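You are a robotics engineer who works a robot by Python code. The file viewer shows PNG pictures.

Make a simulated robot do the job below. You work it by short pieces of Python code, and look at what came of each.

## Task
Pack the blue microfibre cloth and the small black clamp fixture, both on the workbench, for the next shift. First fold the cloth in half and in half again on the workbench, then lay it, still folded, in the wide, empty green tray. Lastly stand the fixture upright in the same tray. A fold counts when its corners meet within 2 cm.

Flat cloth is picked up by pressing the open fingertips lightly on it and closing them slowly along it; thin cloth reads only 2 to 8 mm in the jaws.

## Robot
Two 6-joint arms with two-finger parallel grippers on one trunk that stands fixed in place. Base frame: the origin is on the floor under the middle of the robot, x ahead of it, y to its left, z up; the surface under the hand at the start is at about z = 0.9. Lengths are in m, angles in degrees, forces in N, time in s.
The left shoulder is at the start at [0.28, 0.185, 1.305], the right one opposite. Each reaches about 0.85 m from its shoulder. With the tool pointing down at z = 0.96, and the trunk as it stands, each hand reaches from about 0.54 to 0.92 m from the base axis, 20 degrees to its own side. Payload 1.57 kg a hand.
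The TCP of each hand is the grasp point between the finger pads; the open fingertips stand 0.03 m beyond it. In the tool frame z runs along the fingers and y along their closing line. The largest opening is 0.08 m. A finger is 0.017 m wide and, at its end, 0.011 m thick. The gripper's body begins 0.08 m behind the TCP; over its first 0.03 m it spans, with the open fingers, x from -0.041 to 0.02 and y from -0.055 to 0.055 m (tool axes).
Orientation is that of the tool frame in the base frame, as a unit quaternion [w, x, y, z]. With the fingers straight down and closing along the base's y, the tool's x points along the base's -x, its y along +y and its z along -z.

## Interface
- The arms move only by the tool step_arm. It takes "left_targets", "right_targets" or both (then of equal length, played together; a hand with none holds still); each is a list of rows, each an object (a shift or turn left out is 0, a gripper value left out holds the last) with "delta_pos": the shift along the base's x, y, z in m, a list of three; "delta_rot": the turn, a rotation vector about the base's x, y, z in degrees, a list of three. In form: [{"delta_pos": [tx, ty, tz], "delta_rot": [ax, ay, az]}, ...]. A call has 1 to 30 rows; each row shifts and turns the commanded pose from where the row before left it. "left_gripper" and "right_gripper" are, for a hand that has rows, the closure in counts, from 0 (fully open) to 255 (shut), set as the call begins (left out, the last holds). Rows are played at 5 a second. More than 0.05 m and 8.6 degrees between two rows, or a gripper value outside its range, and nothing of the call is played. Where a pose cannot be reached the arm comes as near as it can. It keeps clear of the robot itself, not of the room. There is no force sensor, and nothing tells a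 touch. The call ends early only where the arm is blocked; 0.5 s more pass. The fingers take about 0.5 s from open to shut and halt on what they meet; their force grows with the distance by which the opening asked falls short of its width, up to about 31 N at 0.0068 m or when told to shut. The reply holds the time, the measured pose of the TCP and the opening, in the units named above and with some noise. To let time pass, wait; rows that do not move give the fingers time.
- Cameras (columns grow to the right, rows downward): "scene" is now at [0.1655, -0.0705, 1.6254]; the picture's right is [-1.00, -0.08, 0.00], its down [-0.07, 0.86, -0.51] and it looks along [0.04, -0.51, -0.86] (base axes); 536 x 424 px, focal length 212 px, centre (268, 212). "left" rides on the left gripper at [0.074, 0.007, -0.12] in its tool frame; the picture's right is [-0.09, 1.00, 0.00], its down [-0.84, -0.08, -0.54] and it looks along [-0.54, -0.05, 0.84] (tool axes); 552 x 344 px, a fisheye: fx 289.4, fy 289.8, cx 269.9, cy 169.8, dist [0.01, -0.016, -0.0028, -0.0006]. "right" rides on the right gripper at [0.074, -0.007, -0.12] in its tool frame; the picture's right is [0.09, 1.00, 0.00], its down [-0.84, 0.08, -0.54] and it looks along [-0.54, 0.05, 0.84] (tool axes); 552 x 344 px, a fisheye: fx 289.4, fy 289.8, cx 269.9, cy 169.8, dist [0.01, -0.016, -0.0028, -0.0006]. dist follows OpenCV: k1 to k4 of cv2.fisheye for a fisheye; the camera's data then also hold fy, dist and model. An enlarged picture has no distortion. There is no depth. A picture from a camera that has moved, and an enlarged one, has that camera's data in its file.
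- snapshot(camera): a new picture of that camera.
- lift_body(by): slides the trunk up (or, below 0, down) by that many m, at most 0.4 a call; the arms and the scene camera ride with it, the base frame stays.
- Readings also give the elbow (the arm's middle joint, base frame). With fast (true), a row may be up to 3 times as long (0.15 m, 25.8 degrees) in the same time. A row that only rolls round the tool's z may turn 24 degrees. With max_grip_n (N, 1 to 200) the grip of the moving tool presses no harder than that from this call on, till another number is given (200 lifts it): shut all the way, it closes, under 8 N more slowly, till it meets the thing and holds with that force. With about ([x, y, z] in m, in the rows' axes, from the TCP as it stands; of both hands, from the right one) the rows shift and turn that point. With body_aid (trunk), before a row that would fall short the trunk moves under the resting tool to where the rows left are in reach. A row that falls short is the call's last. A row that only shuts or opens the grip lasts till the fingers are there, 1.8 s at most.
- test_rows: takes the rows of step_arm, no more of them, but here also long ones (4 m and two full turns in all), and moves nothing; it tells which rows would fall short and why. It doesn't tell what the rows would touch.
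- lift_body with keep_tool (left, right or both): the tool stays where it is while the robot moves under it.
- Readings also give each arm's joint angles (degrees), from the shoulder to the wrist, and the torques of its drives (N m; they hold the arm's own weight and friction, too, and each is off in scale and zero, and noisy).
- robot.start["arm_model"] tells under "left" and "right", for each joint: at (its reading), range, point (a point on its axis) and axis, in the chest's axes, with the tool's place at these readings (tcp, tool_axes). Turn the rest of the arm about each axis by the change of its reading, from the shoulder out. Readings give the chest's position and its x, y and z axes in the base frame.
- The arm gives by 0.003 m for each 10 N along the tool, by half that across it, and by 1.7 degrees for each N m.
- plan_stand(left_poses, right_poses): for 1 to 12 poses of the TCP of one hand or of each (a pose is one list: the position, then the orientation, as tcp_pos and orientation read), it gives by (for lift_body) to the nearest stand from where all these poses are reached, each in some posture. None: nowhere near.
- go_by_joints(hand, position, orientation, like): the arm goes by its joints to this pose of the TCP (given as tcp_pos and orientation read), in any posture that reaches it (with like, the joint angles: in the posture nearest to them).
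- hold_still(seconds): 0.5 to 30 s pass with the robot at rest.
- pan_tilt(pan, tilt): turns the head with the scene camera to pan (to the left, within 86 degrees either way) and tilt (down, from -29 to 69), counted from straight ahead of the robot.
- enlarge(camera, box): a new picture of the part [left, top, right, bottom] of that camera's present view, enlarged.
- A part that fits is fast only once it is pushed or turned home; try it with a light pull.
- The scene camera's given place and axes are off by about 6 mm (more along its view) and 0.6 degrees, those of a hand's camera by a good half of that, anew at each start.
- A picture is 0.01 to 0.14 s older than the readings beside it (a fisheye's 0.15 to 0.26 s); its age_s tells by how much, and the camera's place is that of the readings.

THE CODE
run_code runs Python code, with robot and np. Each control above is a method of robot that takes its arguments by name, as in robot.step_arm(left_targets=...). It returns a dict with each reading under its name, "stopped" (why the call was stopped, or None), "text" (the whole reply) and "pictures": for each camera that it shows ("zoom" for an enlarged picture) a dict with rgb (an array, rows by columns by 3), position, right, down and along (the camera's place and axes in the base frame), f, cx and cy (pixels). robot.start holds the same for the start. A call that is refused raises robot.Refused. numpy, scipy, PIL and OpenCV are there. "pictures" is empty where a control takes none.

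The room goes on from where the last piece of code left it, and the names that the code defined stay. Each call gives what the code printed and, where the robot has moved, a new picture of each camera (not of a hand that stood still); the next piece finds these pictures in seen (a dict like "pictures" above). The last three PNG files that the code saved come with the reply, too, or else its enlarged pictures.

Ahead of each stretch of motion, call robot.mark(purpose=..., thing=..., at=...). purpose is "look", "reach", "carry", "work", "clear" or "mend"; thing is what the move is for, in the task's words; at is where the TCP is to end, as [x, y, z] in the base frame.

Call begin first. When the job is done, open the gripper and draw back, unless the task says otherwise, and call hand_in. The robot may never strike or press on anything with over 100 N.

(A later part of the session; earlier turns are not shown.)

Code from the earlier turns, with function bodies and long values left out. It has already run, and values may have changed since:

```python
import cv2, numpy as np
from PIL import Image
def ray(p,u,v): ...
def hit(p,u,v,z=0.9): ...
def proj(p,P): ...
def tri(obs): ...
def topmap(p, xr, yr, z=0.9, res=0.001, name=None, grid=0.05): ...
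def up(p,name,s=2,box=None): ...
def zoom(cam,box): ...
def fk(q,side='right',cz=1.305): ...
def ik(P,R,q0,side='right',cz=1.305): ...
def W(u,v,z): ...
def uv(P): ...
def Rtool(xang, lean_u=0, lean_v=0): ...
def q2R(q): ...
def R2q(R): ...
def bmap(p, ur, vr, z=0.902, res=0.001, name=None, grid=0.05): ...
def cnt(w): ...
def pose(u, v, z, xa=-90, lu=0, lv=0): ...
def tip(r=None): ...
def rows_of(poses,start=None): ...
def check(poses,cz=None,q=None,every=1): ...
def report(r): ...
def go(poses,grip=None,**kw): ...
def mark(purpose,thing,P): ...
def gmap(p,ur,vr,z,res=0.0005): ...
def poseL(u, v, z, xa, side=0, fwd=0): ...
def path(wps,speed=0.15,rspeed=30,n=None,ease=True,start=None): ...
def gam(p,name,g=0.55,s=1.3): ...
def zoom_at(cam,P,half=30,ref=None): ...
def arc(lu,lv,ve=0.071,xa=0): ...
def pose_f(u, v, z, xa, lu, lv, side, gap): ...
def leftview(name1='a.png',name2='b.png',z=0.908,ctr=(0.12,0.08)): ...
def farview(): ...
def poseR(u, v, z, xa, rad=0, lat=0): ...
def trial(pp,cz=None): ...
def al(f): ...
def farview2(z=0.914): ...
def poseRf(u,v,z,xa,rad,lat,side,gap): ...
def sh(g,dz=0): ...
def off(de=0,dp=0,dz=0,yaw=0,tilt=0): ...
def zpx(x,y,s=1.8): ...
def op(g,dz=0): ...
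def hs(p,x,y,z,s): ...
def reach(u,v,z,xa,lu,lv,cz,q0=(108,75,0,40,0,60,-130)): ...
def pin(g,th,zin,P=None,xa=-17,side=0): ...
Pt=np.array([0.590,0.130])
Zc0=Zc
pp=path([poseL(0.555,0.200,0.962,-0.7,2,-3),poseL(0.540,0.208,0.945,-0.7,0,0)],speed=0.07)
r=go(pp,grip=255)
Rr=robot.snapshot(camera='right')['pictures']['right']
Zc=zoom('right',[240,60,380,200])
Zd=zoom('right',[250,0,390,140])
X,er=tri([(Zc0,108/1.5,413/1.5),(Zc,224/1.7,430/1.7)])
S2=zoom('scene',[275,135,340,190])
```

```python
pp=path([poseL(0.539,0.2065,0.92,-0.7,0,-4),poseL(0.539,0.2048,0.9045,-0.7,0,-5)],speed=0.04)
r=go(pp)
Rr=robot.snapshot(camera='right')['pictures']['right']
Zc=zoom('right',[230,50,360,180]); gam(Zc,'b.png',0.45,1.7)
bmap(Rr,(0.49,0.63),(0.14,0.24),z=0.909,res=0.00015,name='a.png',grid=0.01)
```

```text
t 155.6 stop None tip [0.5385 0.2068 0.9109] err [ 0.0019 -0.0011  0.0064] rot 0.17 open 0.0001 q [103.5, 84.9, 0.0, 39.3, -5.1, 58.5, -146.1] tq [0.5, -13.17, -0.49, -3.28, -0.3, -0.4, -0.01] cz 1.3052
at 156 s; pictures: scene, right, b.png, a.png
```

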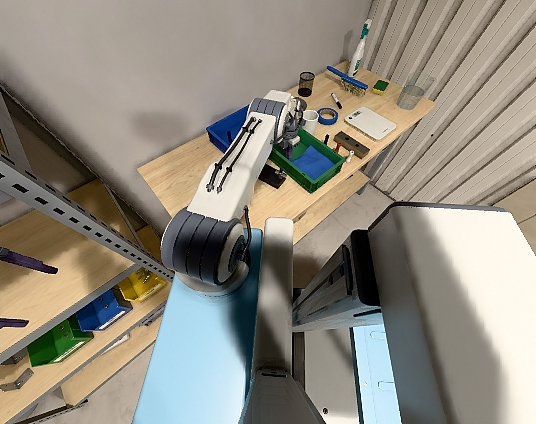

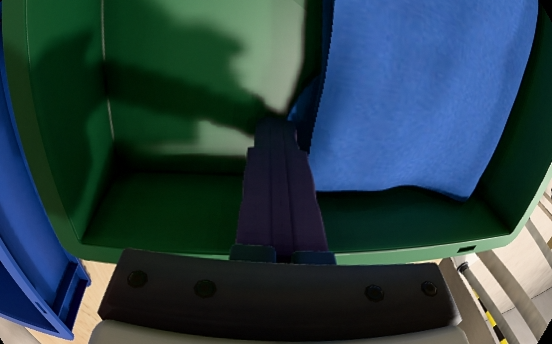

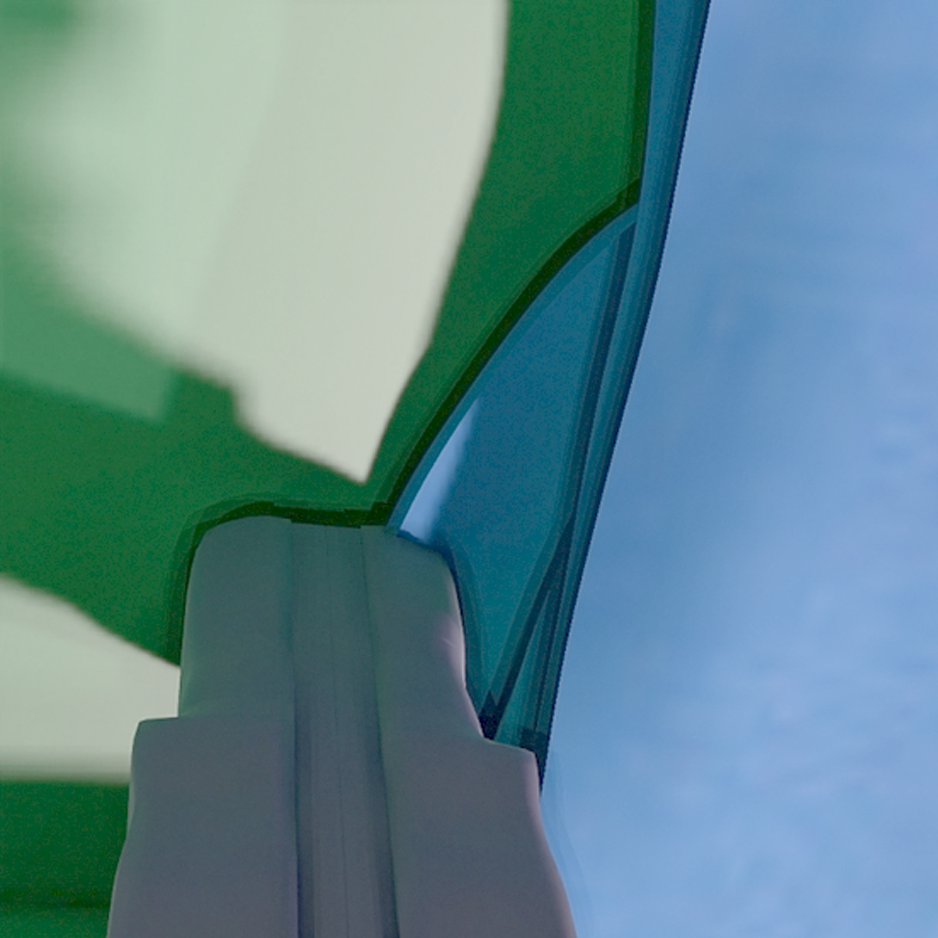

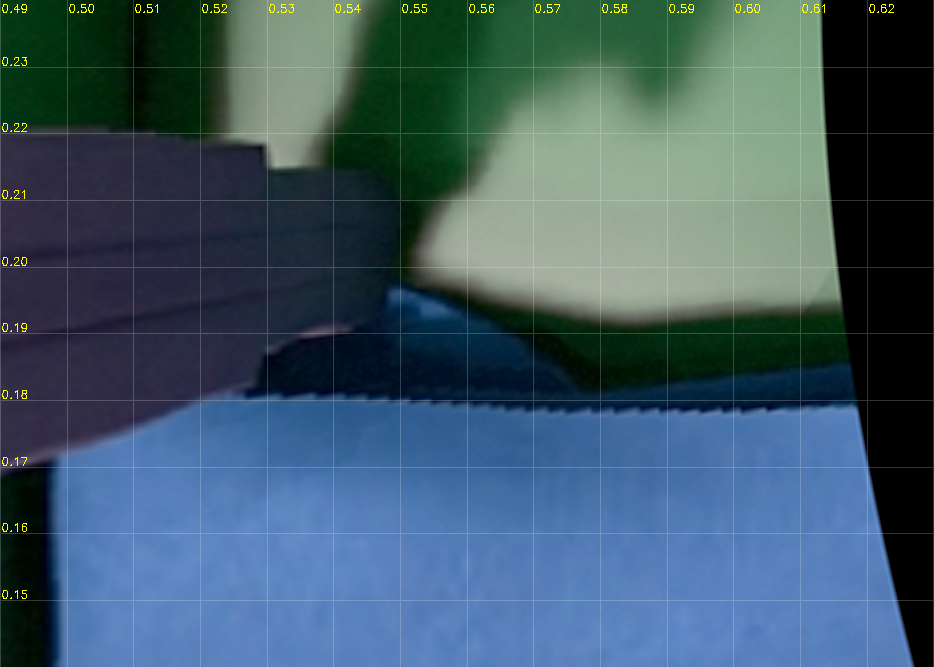

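```python
mark('mend','blue microfibre cloth',poseL(0.522,0.2005,0.9085,-0.7,0,-3)[0])
pp=path([poseL(0.5385,0.2045,0.9082,-0.7,0,-3.5),poseL(0.522,0.2005,0.9085,-0.7,0,-3)],speed=0.02)
r=go(pp)
Rr=robot.snapshot(camera='right')['pictures']['right']
Zc=zoom('right',[230,20,380,170]); gam(Zc,'b.png',0.45,1.7)
bmap(Rr,(0.49,0.63),(0.14,0.24),z=0.914,res=0.00015,name='a.png',grid=0.01)
```

```text
t 157.5 stop None tip [0.5242 0.2002 0.9107] err [-0.0016 -0.0013  0.0022] rot 0.44 open 0.0001 q [103.8, 79.0, 0.0, 52.6, -3.9, 50.0, -146.7] tq [-0.25, -16.49, -0.59, -3.02, 0.16, 0.02, -0.02] cz 1.305
at 158 s; pictures: scene, right, b.png, a.png
```

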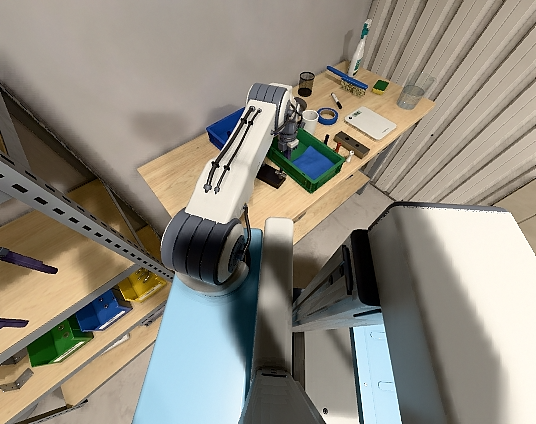

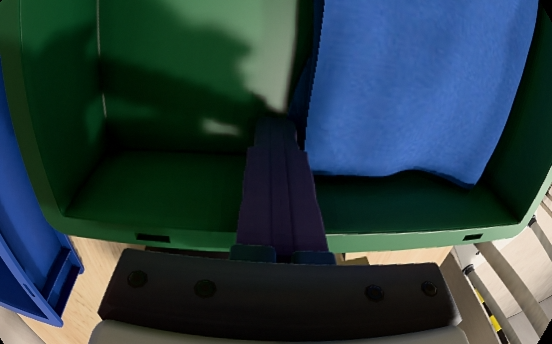

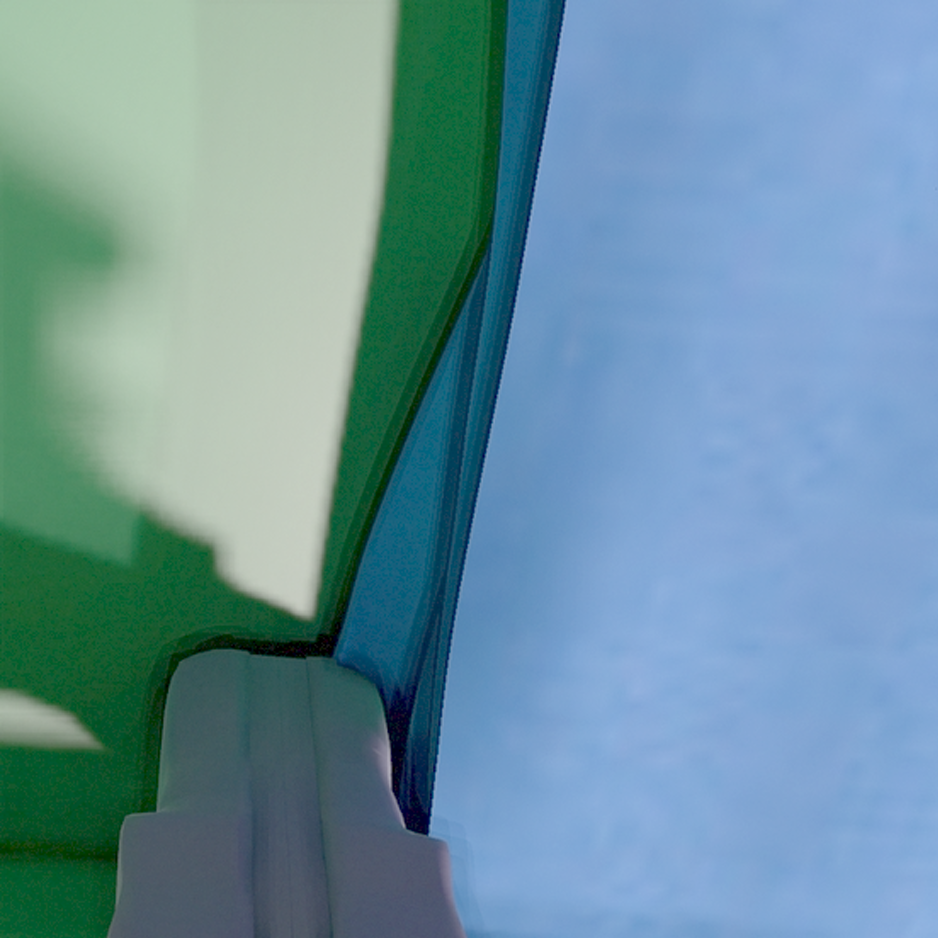

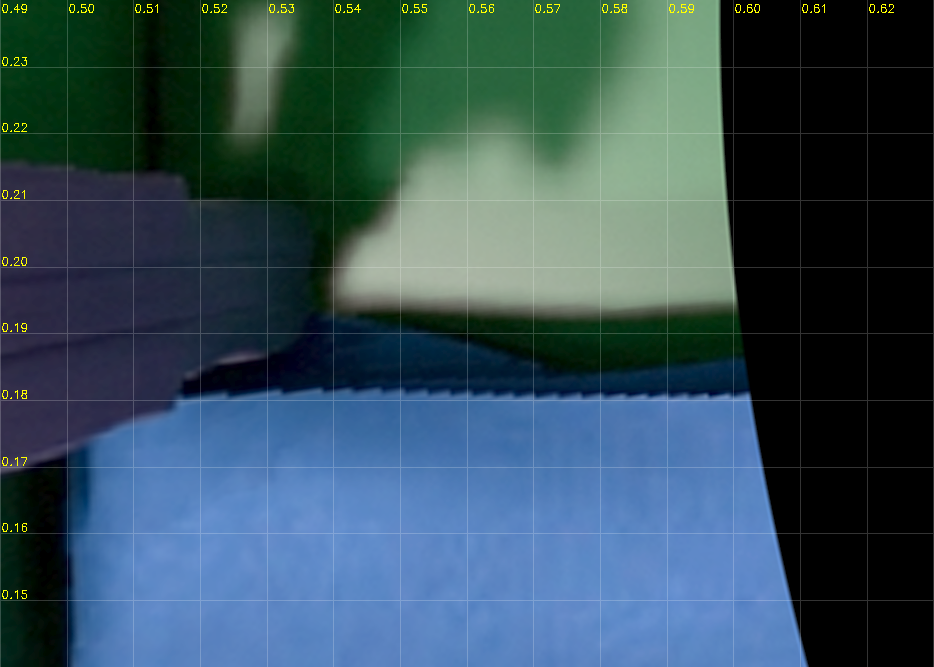

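```python
mark('clear','blue microfibre cloth',poseL(0.53,0.228,0.985,-5,0,0)[0])
pp=path([poseL(0.5225,0.2025,0.922,-0.7,0,-3),poseL(0.527,0.216,0.95,-1.5,0,-2),poseL(0.53,0.228,0.985,-5,0,0)],speed=0.07)
r=go(pp)
Rr=robot.snapshot(camera='right')['pictures']['right']; gam(Rr,'c.png',0.5,1.8)
Zc=zoom('right',[270,30,380,140]); gam(Zc,'b.png',0.45,1.7)
bmap(Rr,(0.49,0.63),(0.14,0.24),z=0.922,res=0.00015,name='a.png',grid=0.01); print(uv(np.array(Zc['position'])))
```

```text
t 159.6 stop None tip [0.53   0.2277 0.9855] err [-0.0002  0.0002  0.0005] rot 0.01 open 0.0001 q [103.1, 71.4, 0.0, 53.1, 0.0, 55.4, -144.1] tq [0.43, -18.55, -0.57, -4.94, 0.15, 0.02, -0.06] cz 1.305
[0.6042 0.2287 1.1354]
at 160 s; pictures: scene, right, c.png, b.png, a.png
```

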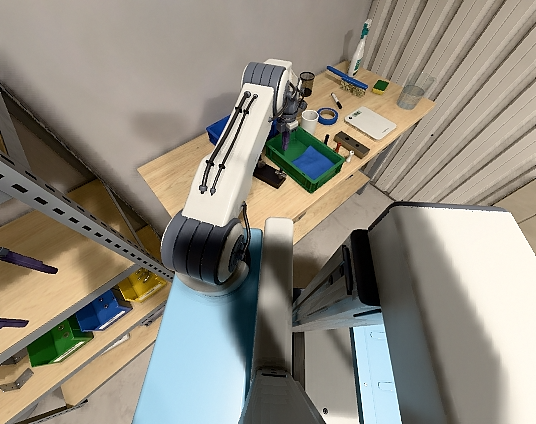

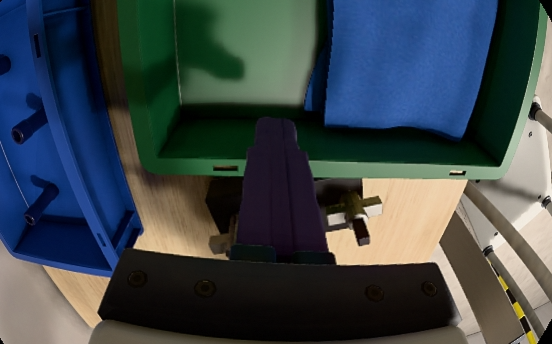

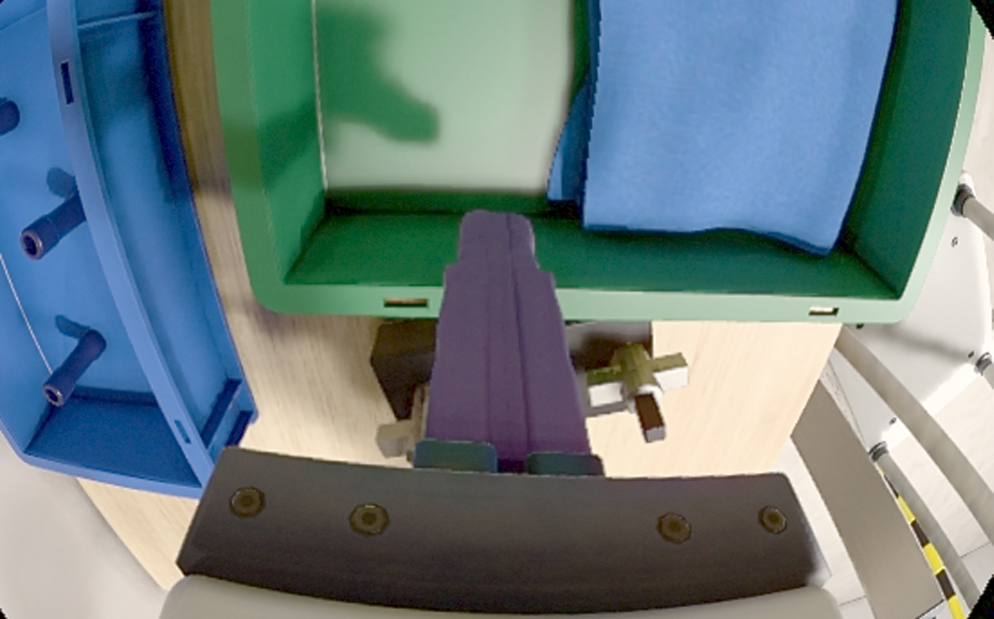

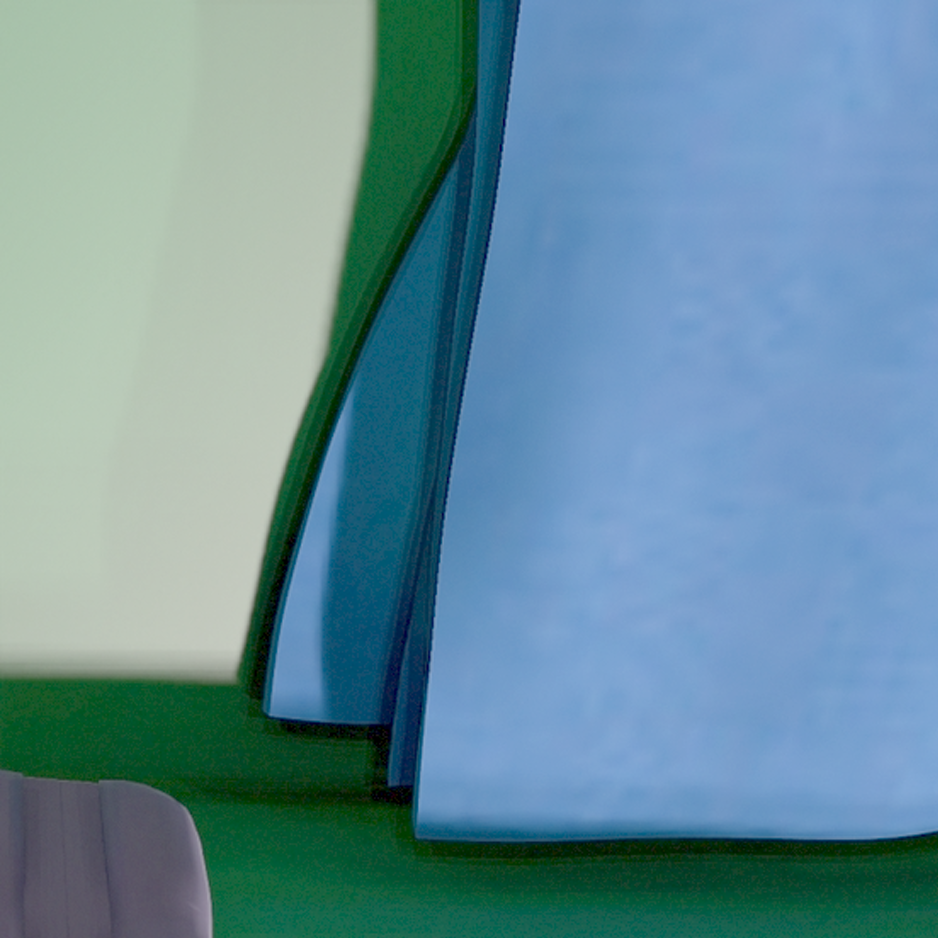

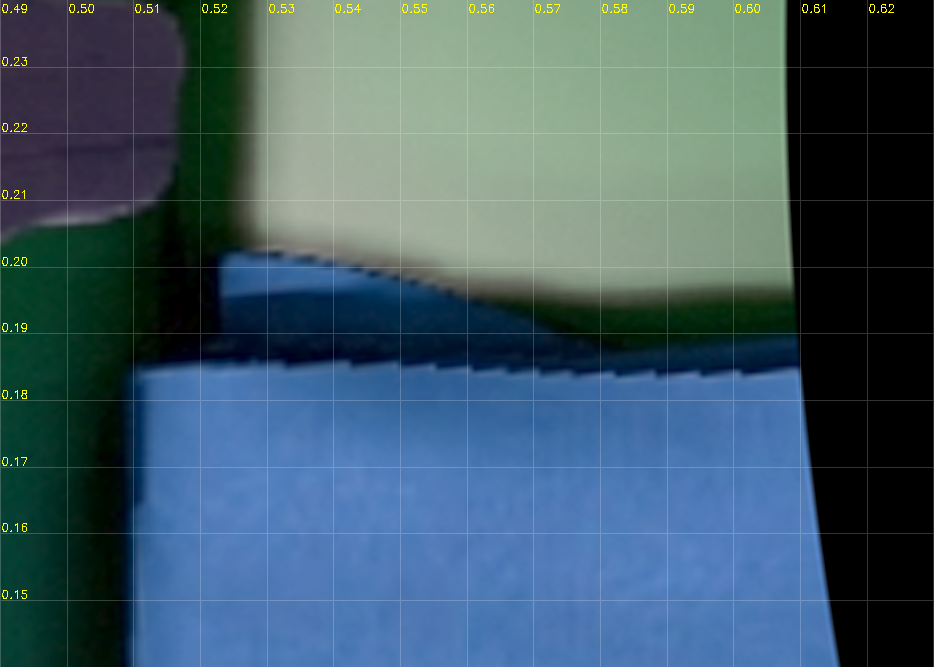

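```python
for n,a,b in (('C',(240,590),(388,786)),('A',(272,690),(417,837))):
    X,er=tri([(Zc0,a[0]/1.5,a[1]/1.5),(Zc,b[0]/1.7,b[1]/1.7)]); print(n,uv(X),er)
for n,pt,zs in (('B',(271,718),(0.913,0.916)),('B low',(263,708),(0.909,0.912)),('C',(388,786),(0.92,0.924)),('A',(417,837),(0.93,0.936))): print(n,[uv(hit(Zc,pt[0]/1.7,pt[1]/1.7,z)).round(4) for z in zs])
Ze=zoom('right',[295,95,345,135]); gam(Ze,'a.png',0.4,1.7)
bmap(Rr,(0.48,0.62),(0.01,0.32),z=0.909,res=0.0003,name='b.png',grid=0.02)
S2=zoom('scene',[275,135,340,190]); gam(S2,'c.png',0.55,1.7)
```

```text
C [0.5124 0.1869 0.9137] [0.0011364214877691522, 0.0011364214877692032]
A [0.513  0.185  0.9309] [0.0005715362921438602, 0.000571536292143945]
B [array([0.5195, 0.1996, 0.913 ]), array([0.5207, 0.2   , 0.916 ])]
B low [array([0.5192, 0.2001, 0.909 ]), array([0.5203, 0.2005, 0.912 ])]
C [array([0.5144, 0.1871, 0.92  ]), array([0.5161, 0.1879, 0.924 ])]
A [array([0.5128, 0.1853, 0.93  ]), array([0.5155, 0.1866, 0.936 ])]
at 160 s; pictures: a.png, b.png, c.png
```

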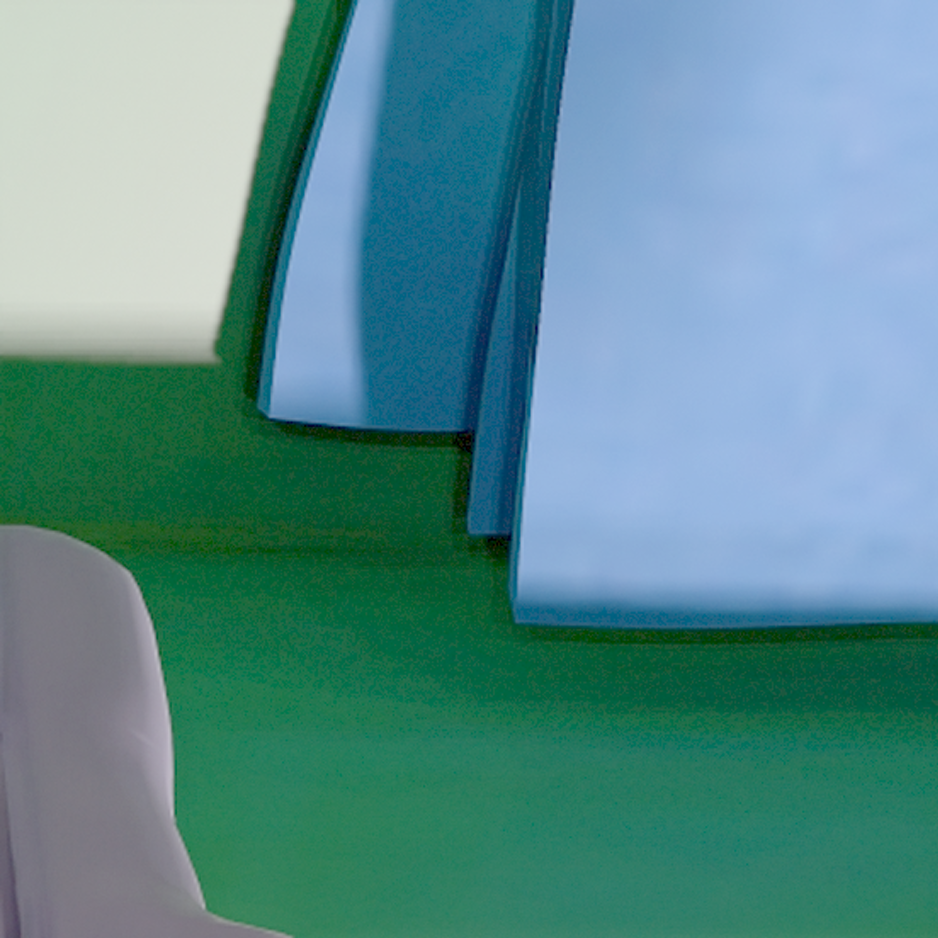

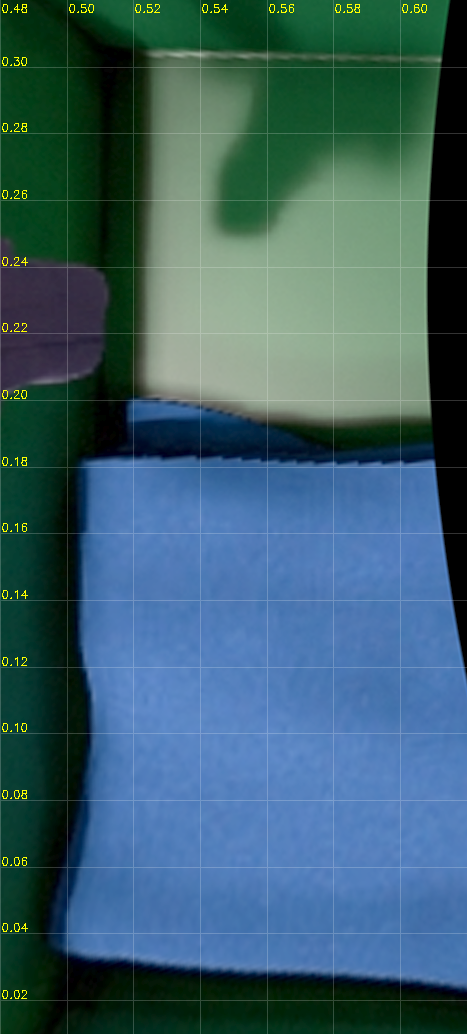

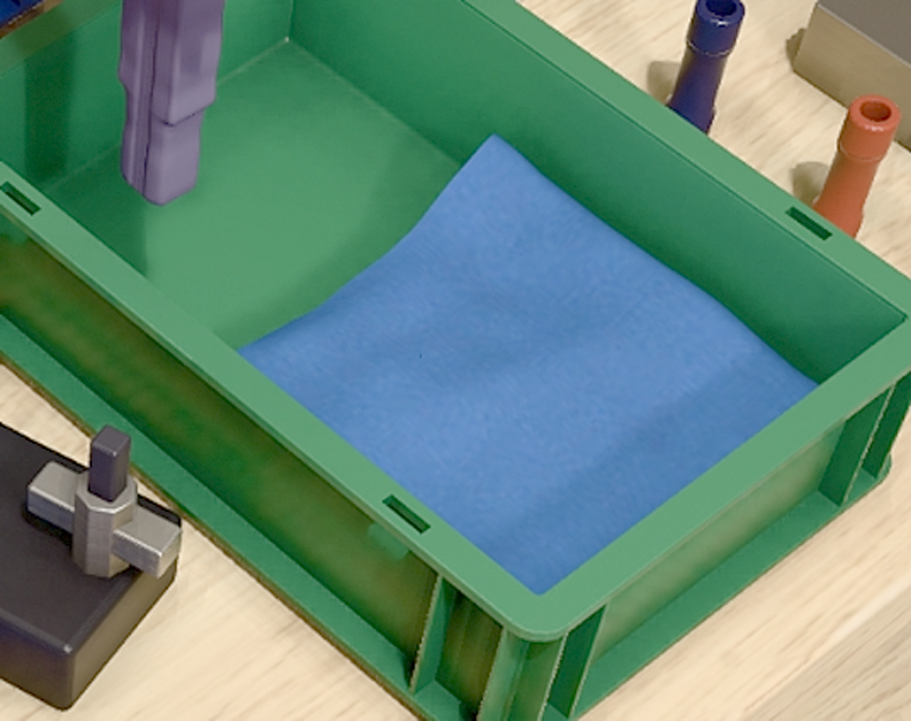

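```python
def enh(p,name,lo=2,hi=70,s=1.7):
    im=p['rgb'].astype(np.float32); b=cv2.GaussianBlur(im[...,2]+0.5*im[...,1]-0.5*im[...,0],(0,0),0.8)
    cl=cv2.createCLAHE(clipLimit=6,tileGridSize=(4,4)); g=cl.apply(np.clip(np.sqrt(np.maximum(b,0)/b.max())*255,0,255).astype(np.uint8))
    Image.fromarray(cv2.resize(g,None,fx=s,fy=s,interpolation=cv2.INTER_CUBIC)).save(name)
Z1=zoom('right',[300,70,345,130]); enh(Z1,'a.png')
Z2=zoom('right',[305,0,360,75]); enh(Z2,'b.png')
enh(Zc0,'c.png')
```

```text
at 160 s; pictures: a.png, b.png, c.png
```

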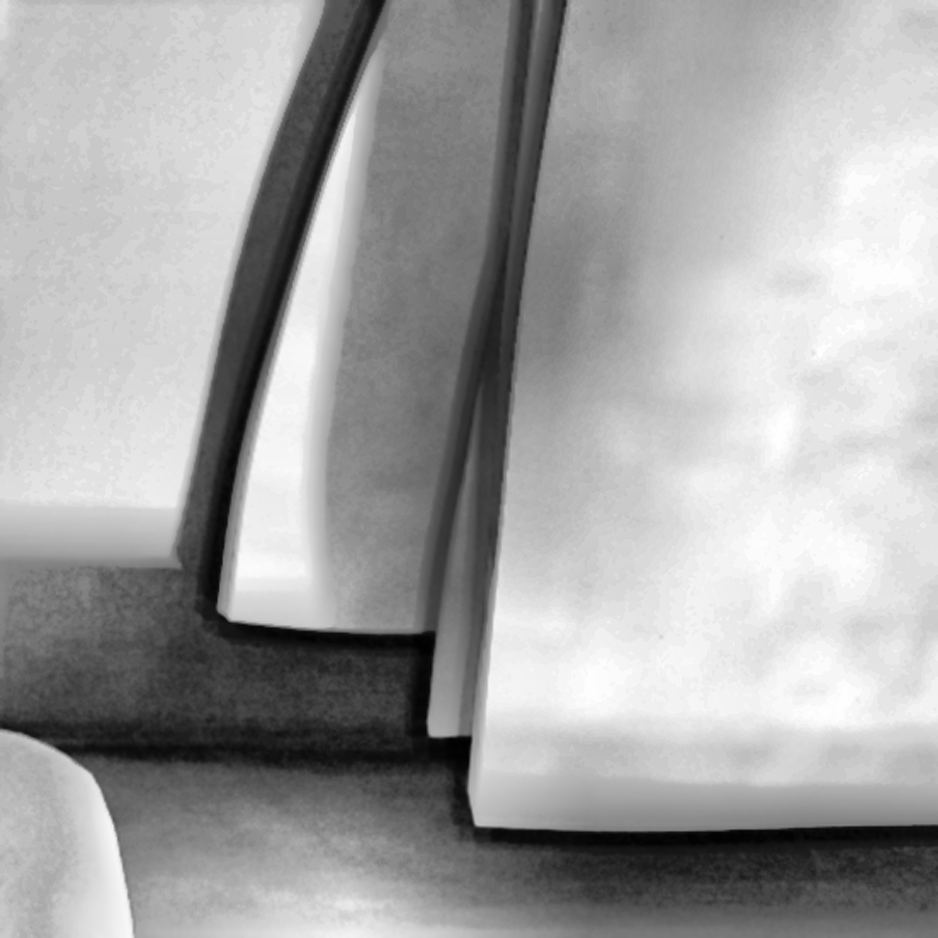

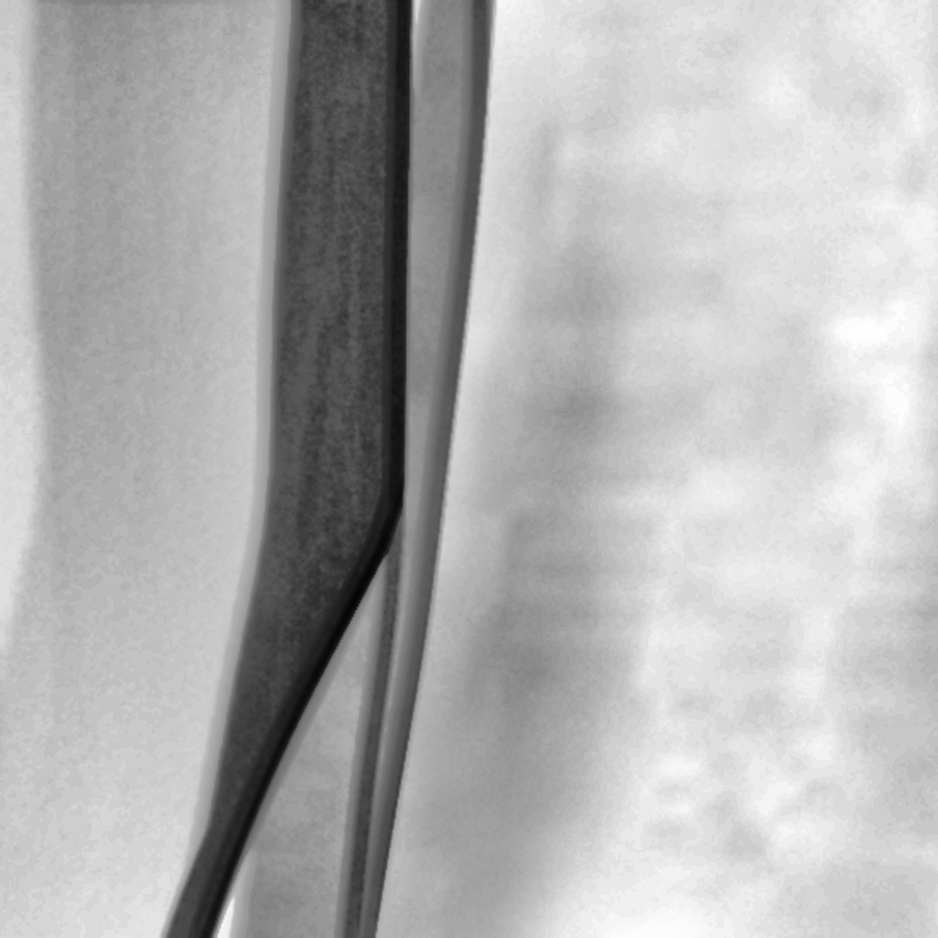

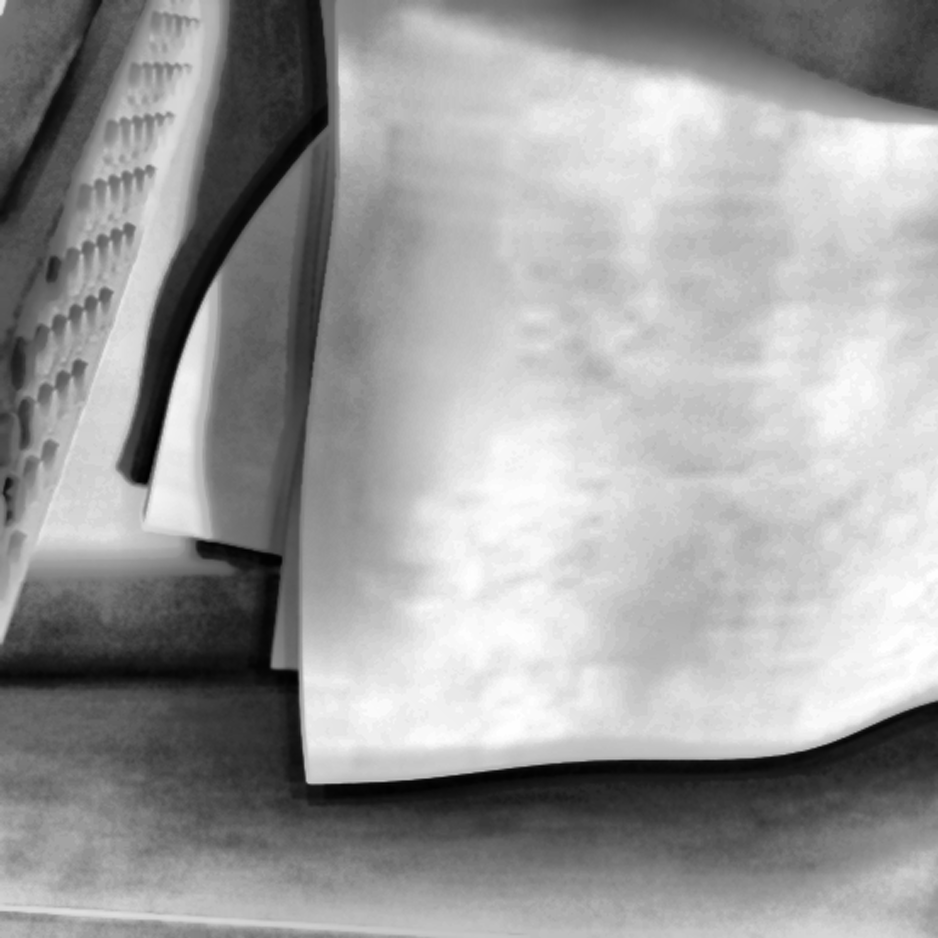

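```python
Pt=np.array([0.543,0.193-0.046*np.cos(np.radians(9))]); XA=-0.7
pd=pin(0.046,9,0.9258-0.002,Pt,XA,0)
pp=path([pin(0.046,8,0.962,Pt+np.array([-0.001,0.008]),XA,0),pin(0.046,9,0.946,Pt,XA,0),pd],speed=0.06); check(pp,every=3)
mark('mend','blue microfibre cloth',pd[0])
r=go(pp,grip=cnt(0.046))
Rr=robot.snapshot(camera='right')['pictures']['right']; gam(Rr,'c.png',0.5,1.8)
Zc=zoom('right',[200,70,340,210]); gam(Zc,'b.png',0.45,1.7); enh(Zc,'a.png')
```

```text
0 tip [0.532 0.221 0.984] q [ 103.   72.    0.   52.   -1.   57. -144.] err 0.0 0.0 elb [0.31 0.09 1.37]
3 tip [0.539 0.193 0.972] q [ 104.   75.    0.   49.   -6.   59. -146.] err 0.0 0.0 elb [0.31 0.09 1.36]
6 tip [0.543 0.17  0.944] q [ 105.   79.    0.   47.   -9.   59. -146.] err 0.0 0.0 elb [0.32 0.09 1.34]
9 tip [0.543 0.17  0.92 ] q [ 105.   82.    0.   44.   -9.   59. -145.] err 0.0 0.0 elb [0.32 0.09 1.31]
t 162.1 stop None tip [0.5428 0.1699 0.9228] err [0.0002 0.0007 0.0026] rot 0.22 open 0.0466 q [105.3, 81.5, 0.0, 44.6, -9.3, 58.5, -145.3] tq [0.16, -16.95, -0.48, -4.42, -0.16, -0.13, -0.02] cz 1.305
at 162 s; pictures: scene, right, c.png, b.png, a.png
```

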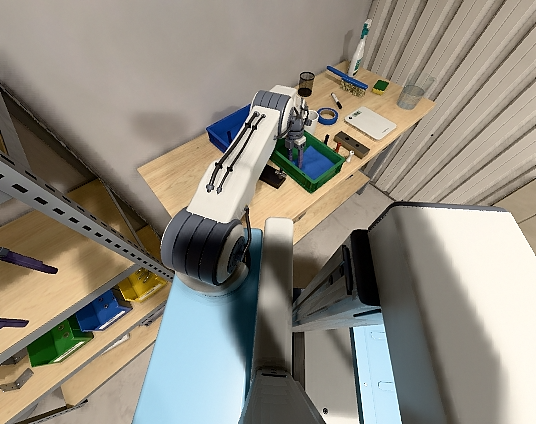

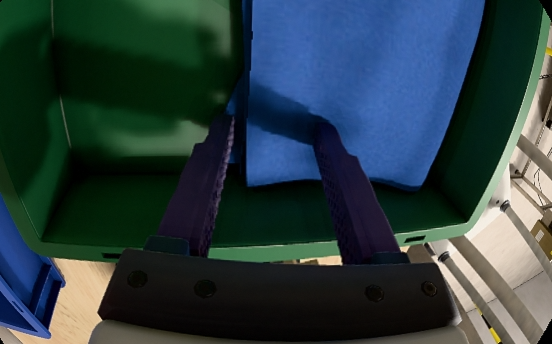

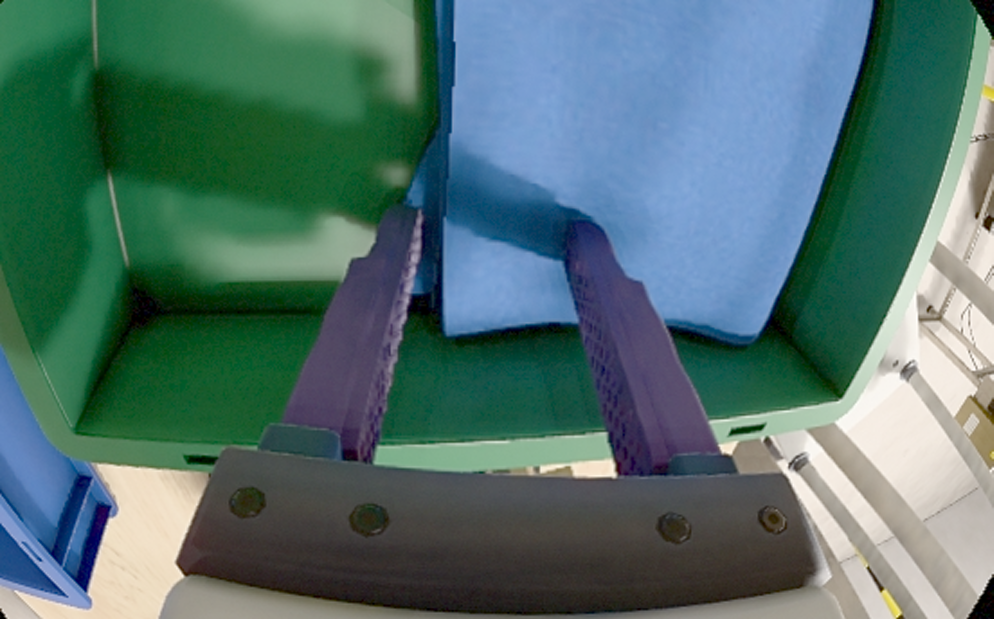

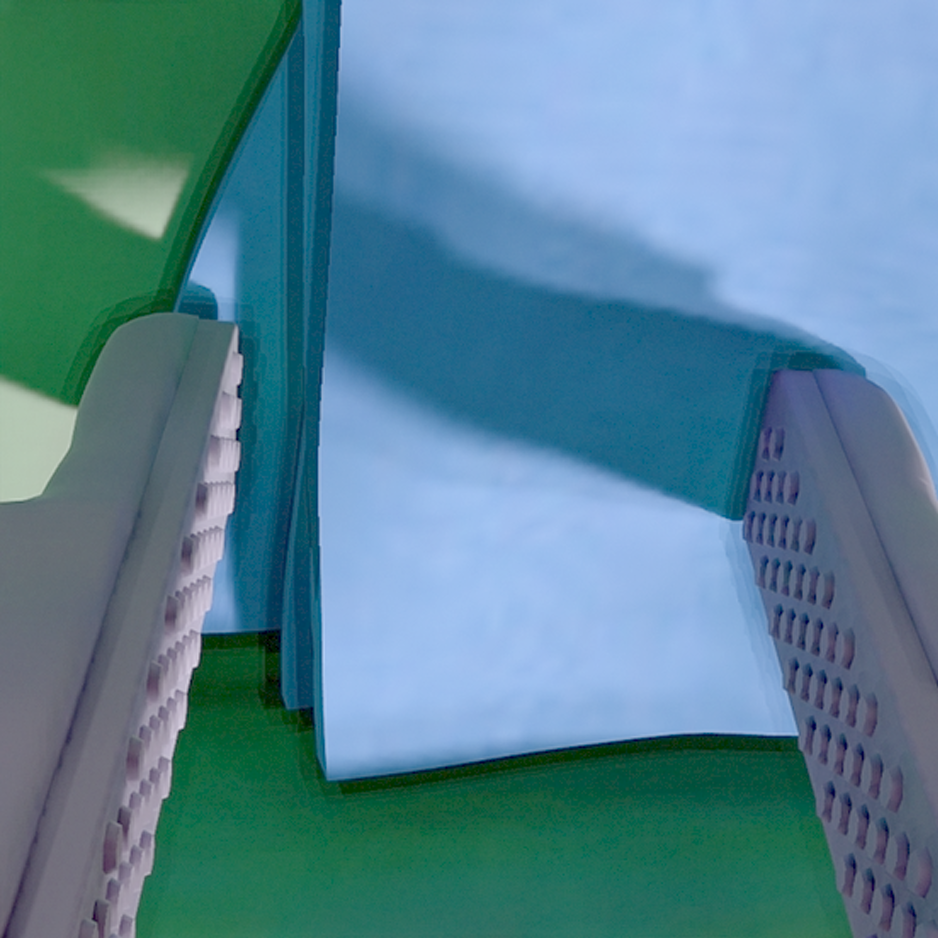

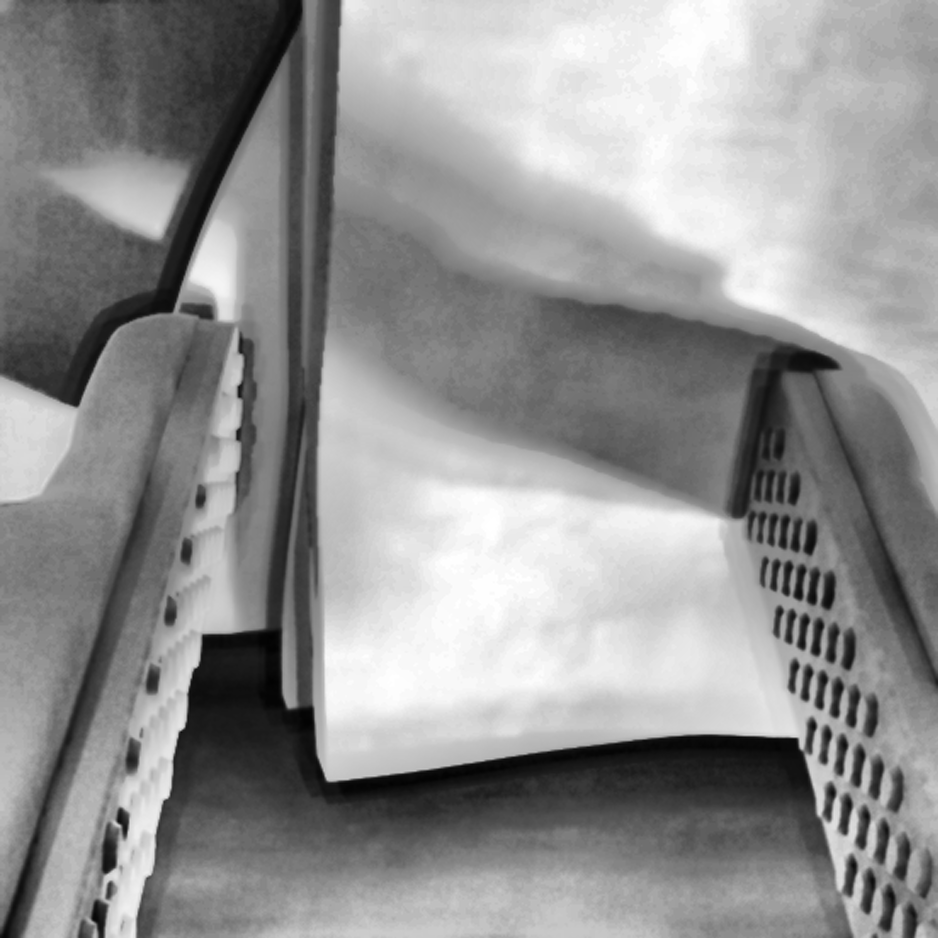

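```python
r=go([pin(0.037,9,0.9218,Pt,XA,0),pin(0.029,9,0.921,Pt,XA,0),pin(0.029,9,0.921,Pt,XA,0)],grip=cnt(0.029),max_grip_n=25)
Zc=zoom('right',[200,50,350,200]); gam(Zc,'b.png',0.45,1.7); enh(Zc,'a.png')
```

```text
t 163.1 stop None tip [0.5439 0.1618 0.9232] err [-0.0004 -0.0004  0.0044] rot 0.34 open 0.0278 q [105.8, 80.7, 0.0, 46.8, -9.8, 57.1, -145.3] tq [1.09, -16.04, -0.66, -3.13, -0.13, -0.1, -0.02] cz 1.305
at 163 s; pictures: scene, right, b.png, a.png
```

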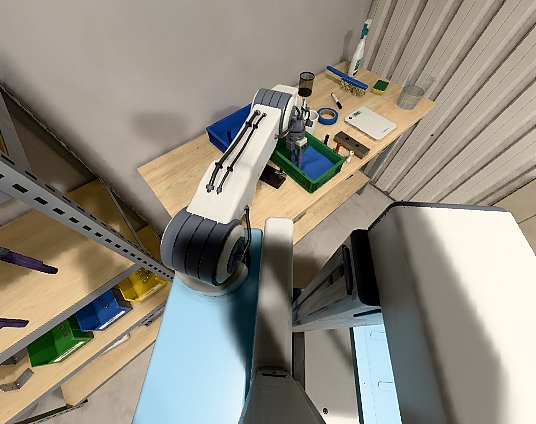

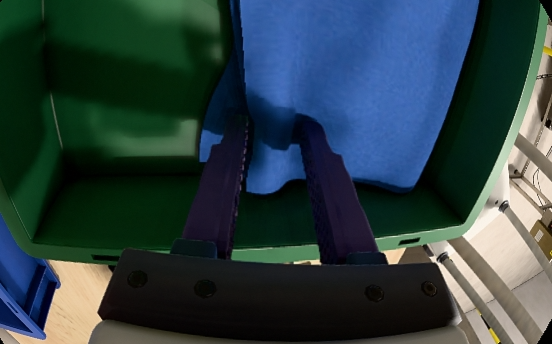

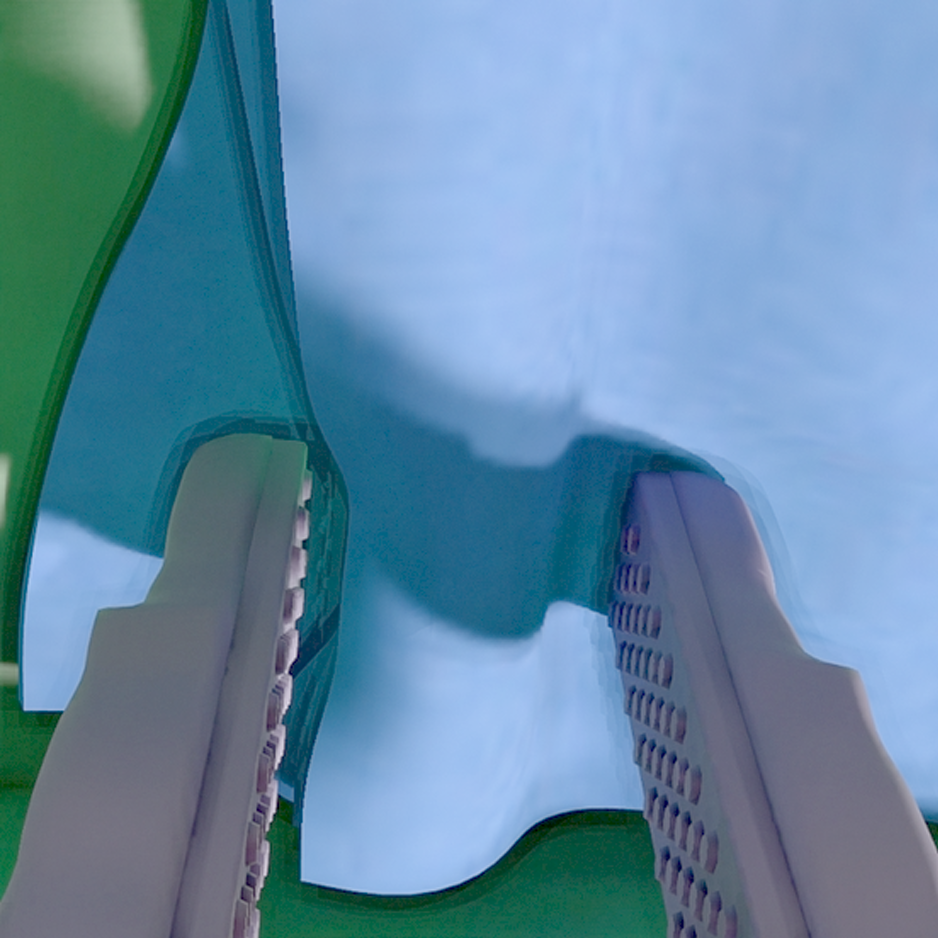

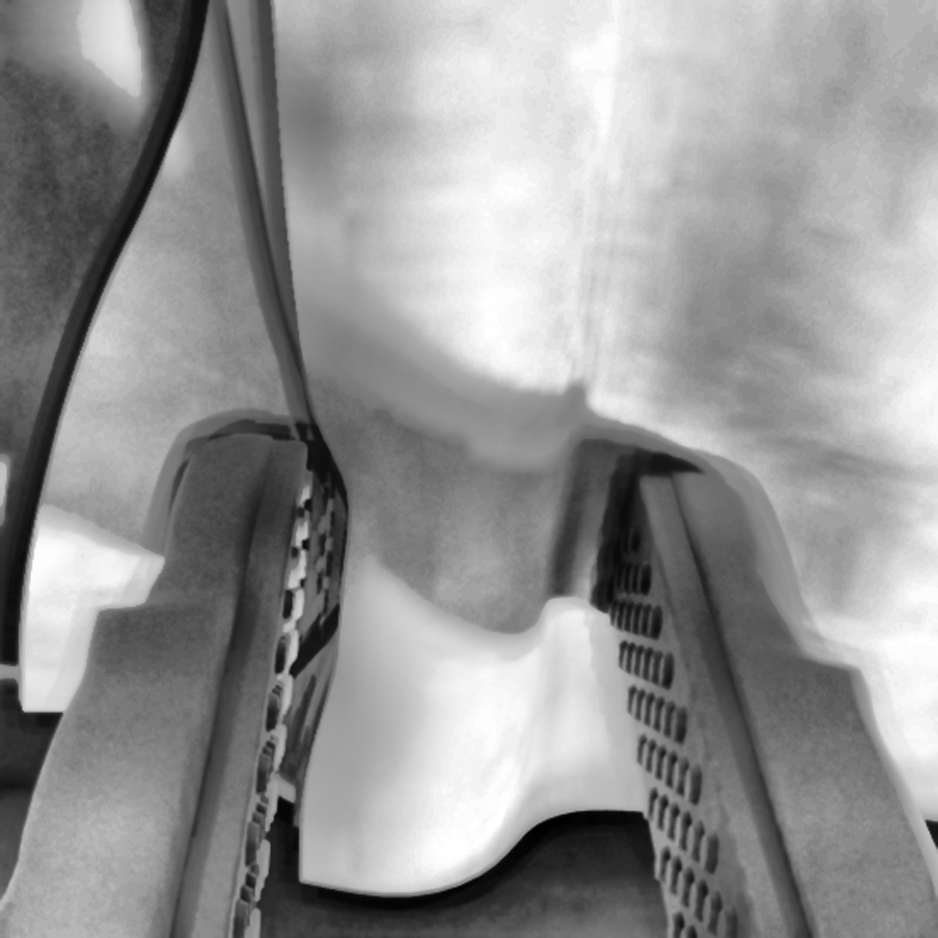

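```python
r=go([pin(0.020,9,0.9225,Pt,XA,0),pin(0.013,9,0.9235,Pt,XA,0),pin(0.013,9,0.924,Pt,XA,0),pin(0.013,9,0.924,Pt,XA,0)],grip=255,max_grip_n=25)
g_=r['right_opening']
r=go(path([pin(0.013,8,0.943,Pt+np.array([0.002,0.003]),XA,0)],speed=0.04))
Rr=robot.snapshot(camera='right')['pictures']['right']
Zc=zoom('right',[180,30,360,210]); gam(Zc,'b.png',0.45,1.7)
bmap(Rr,(0.49,0.63),(0.10,0.24),z=0.914,res=0.00017,name='a.png',grid=0.01)
```

```text
t 164.4 stop None tip [0.5443 0.1547 0.9246] err [-0.0002 -0.0013  0.0016] rot 0.22 open 0.0099 q [106.7, 79.2, 0.0, 49.7, -9.7, 55.6, -146.0] tq [0.3, -16.6, -0.43, -3.25, -0.12, 0.0, 0.0] cz 1.305
t 165.4 stop None tip [0.5447 0.1572 0.9415] err [ 0.0006  0.0001 -0.0006] rot 0.39 open 0.0099 q [106.8, 76.7, 0.0, 51.2, -8.8, 56.2, -146.8] tq [0.04, -18.69, -0.52, -3.86, 0.04, 0.1, -0.09] cz 1.305
at 165 s; pictures: scene, right, b.png, a.png
```

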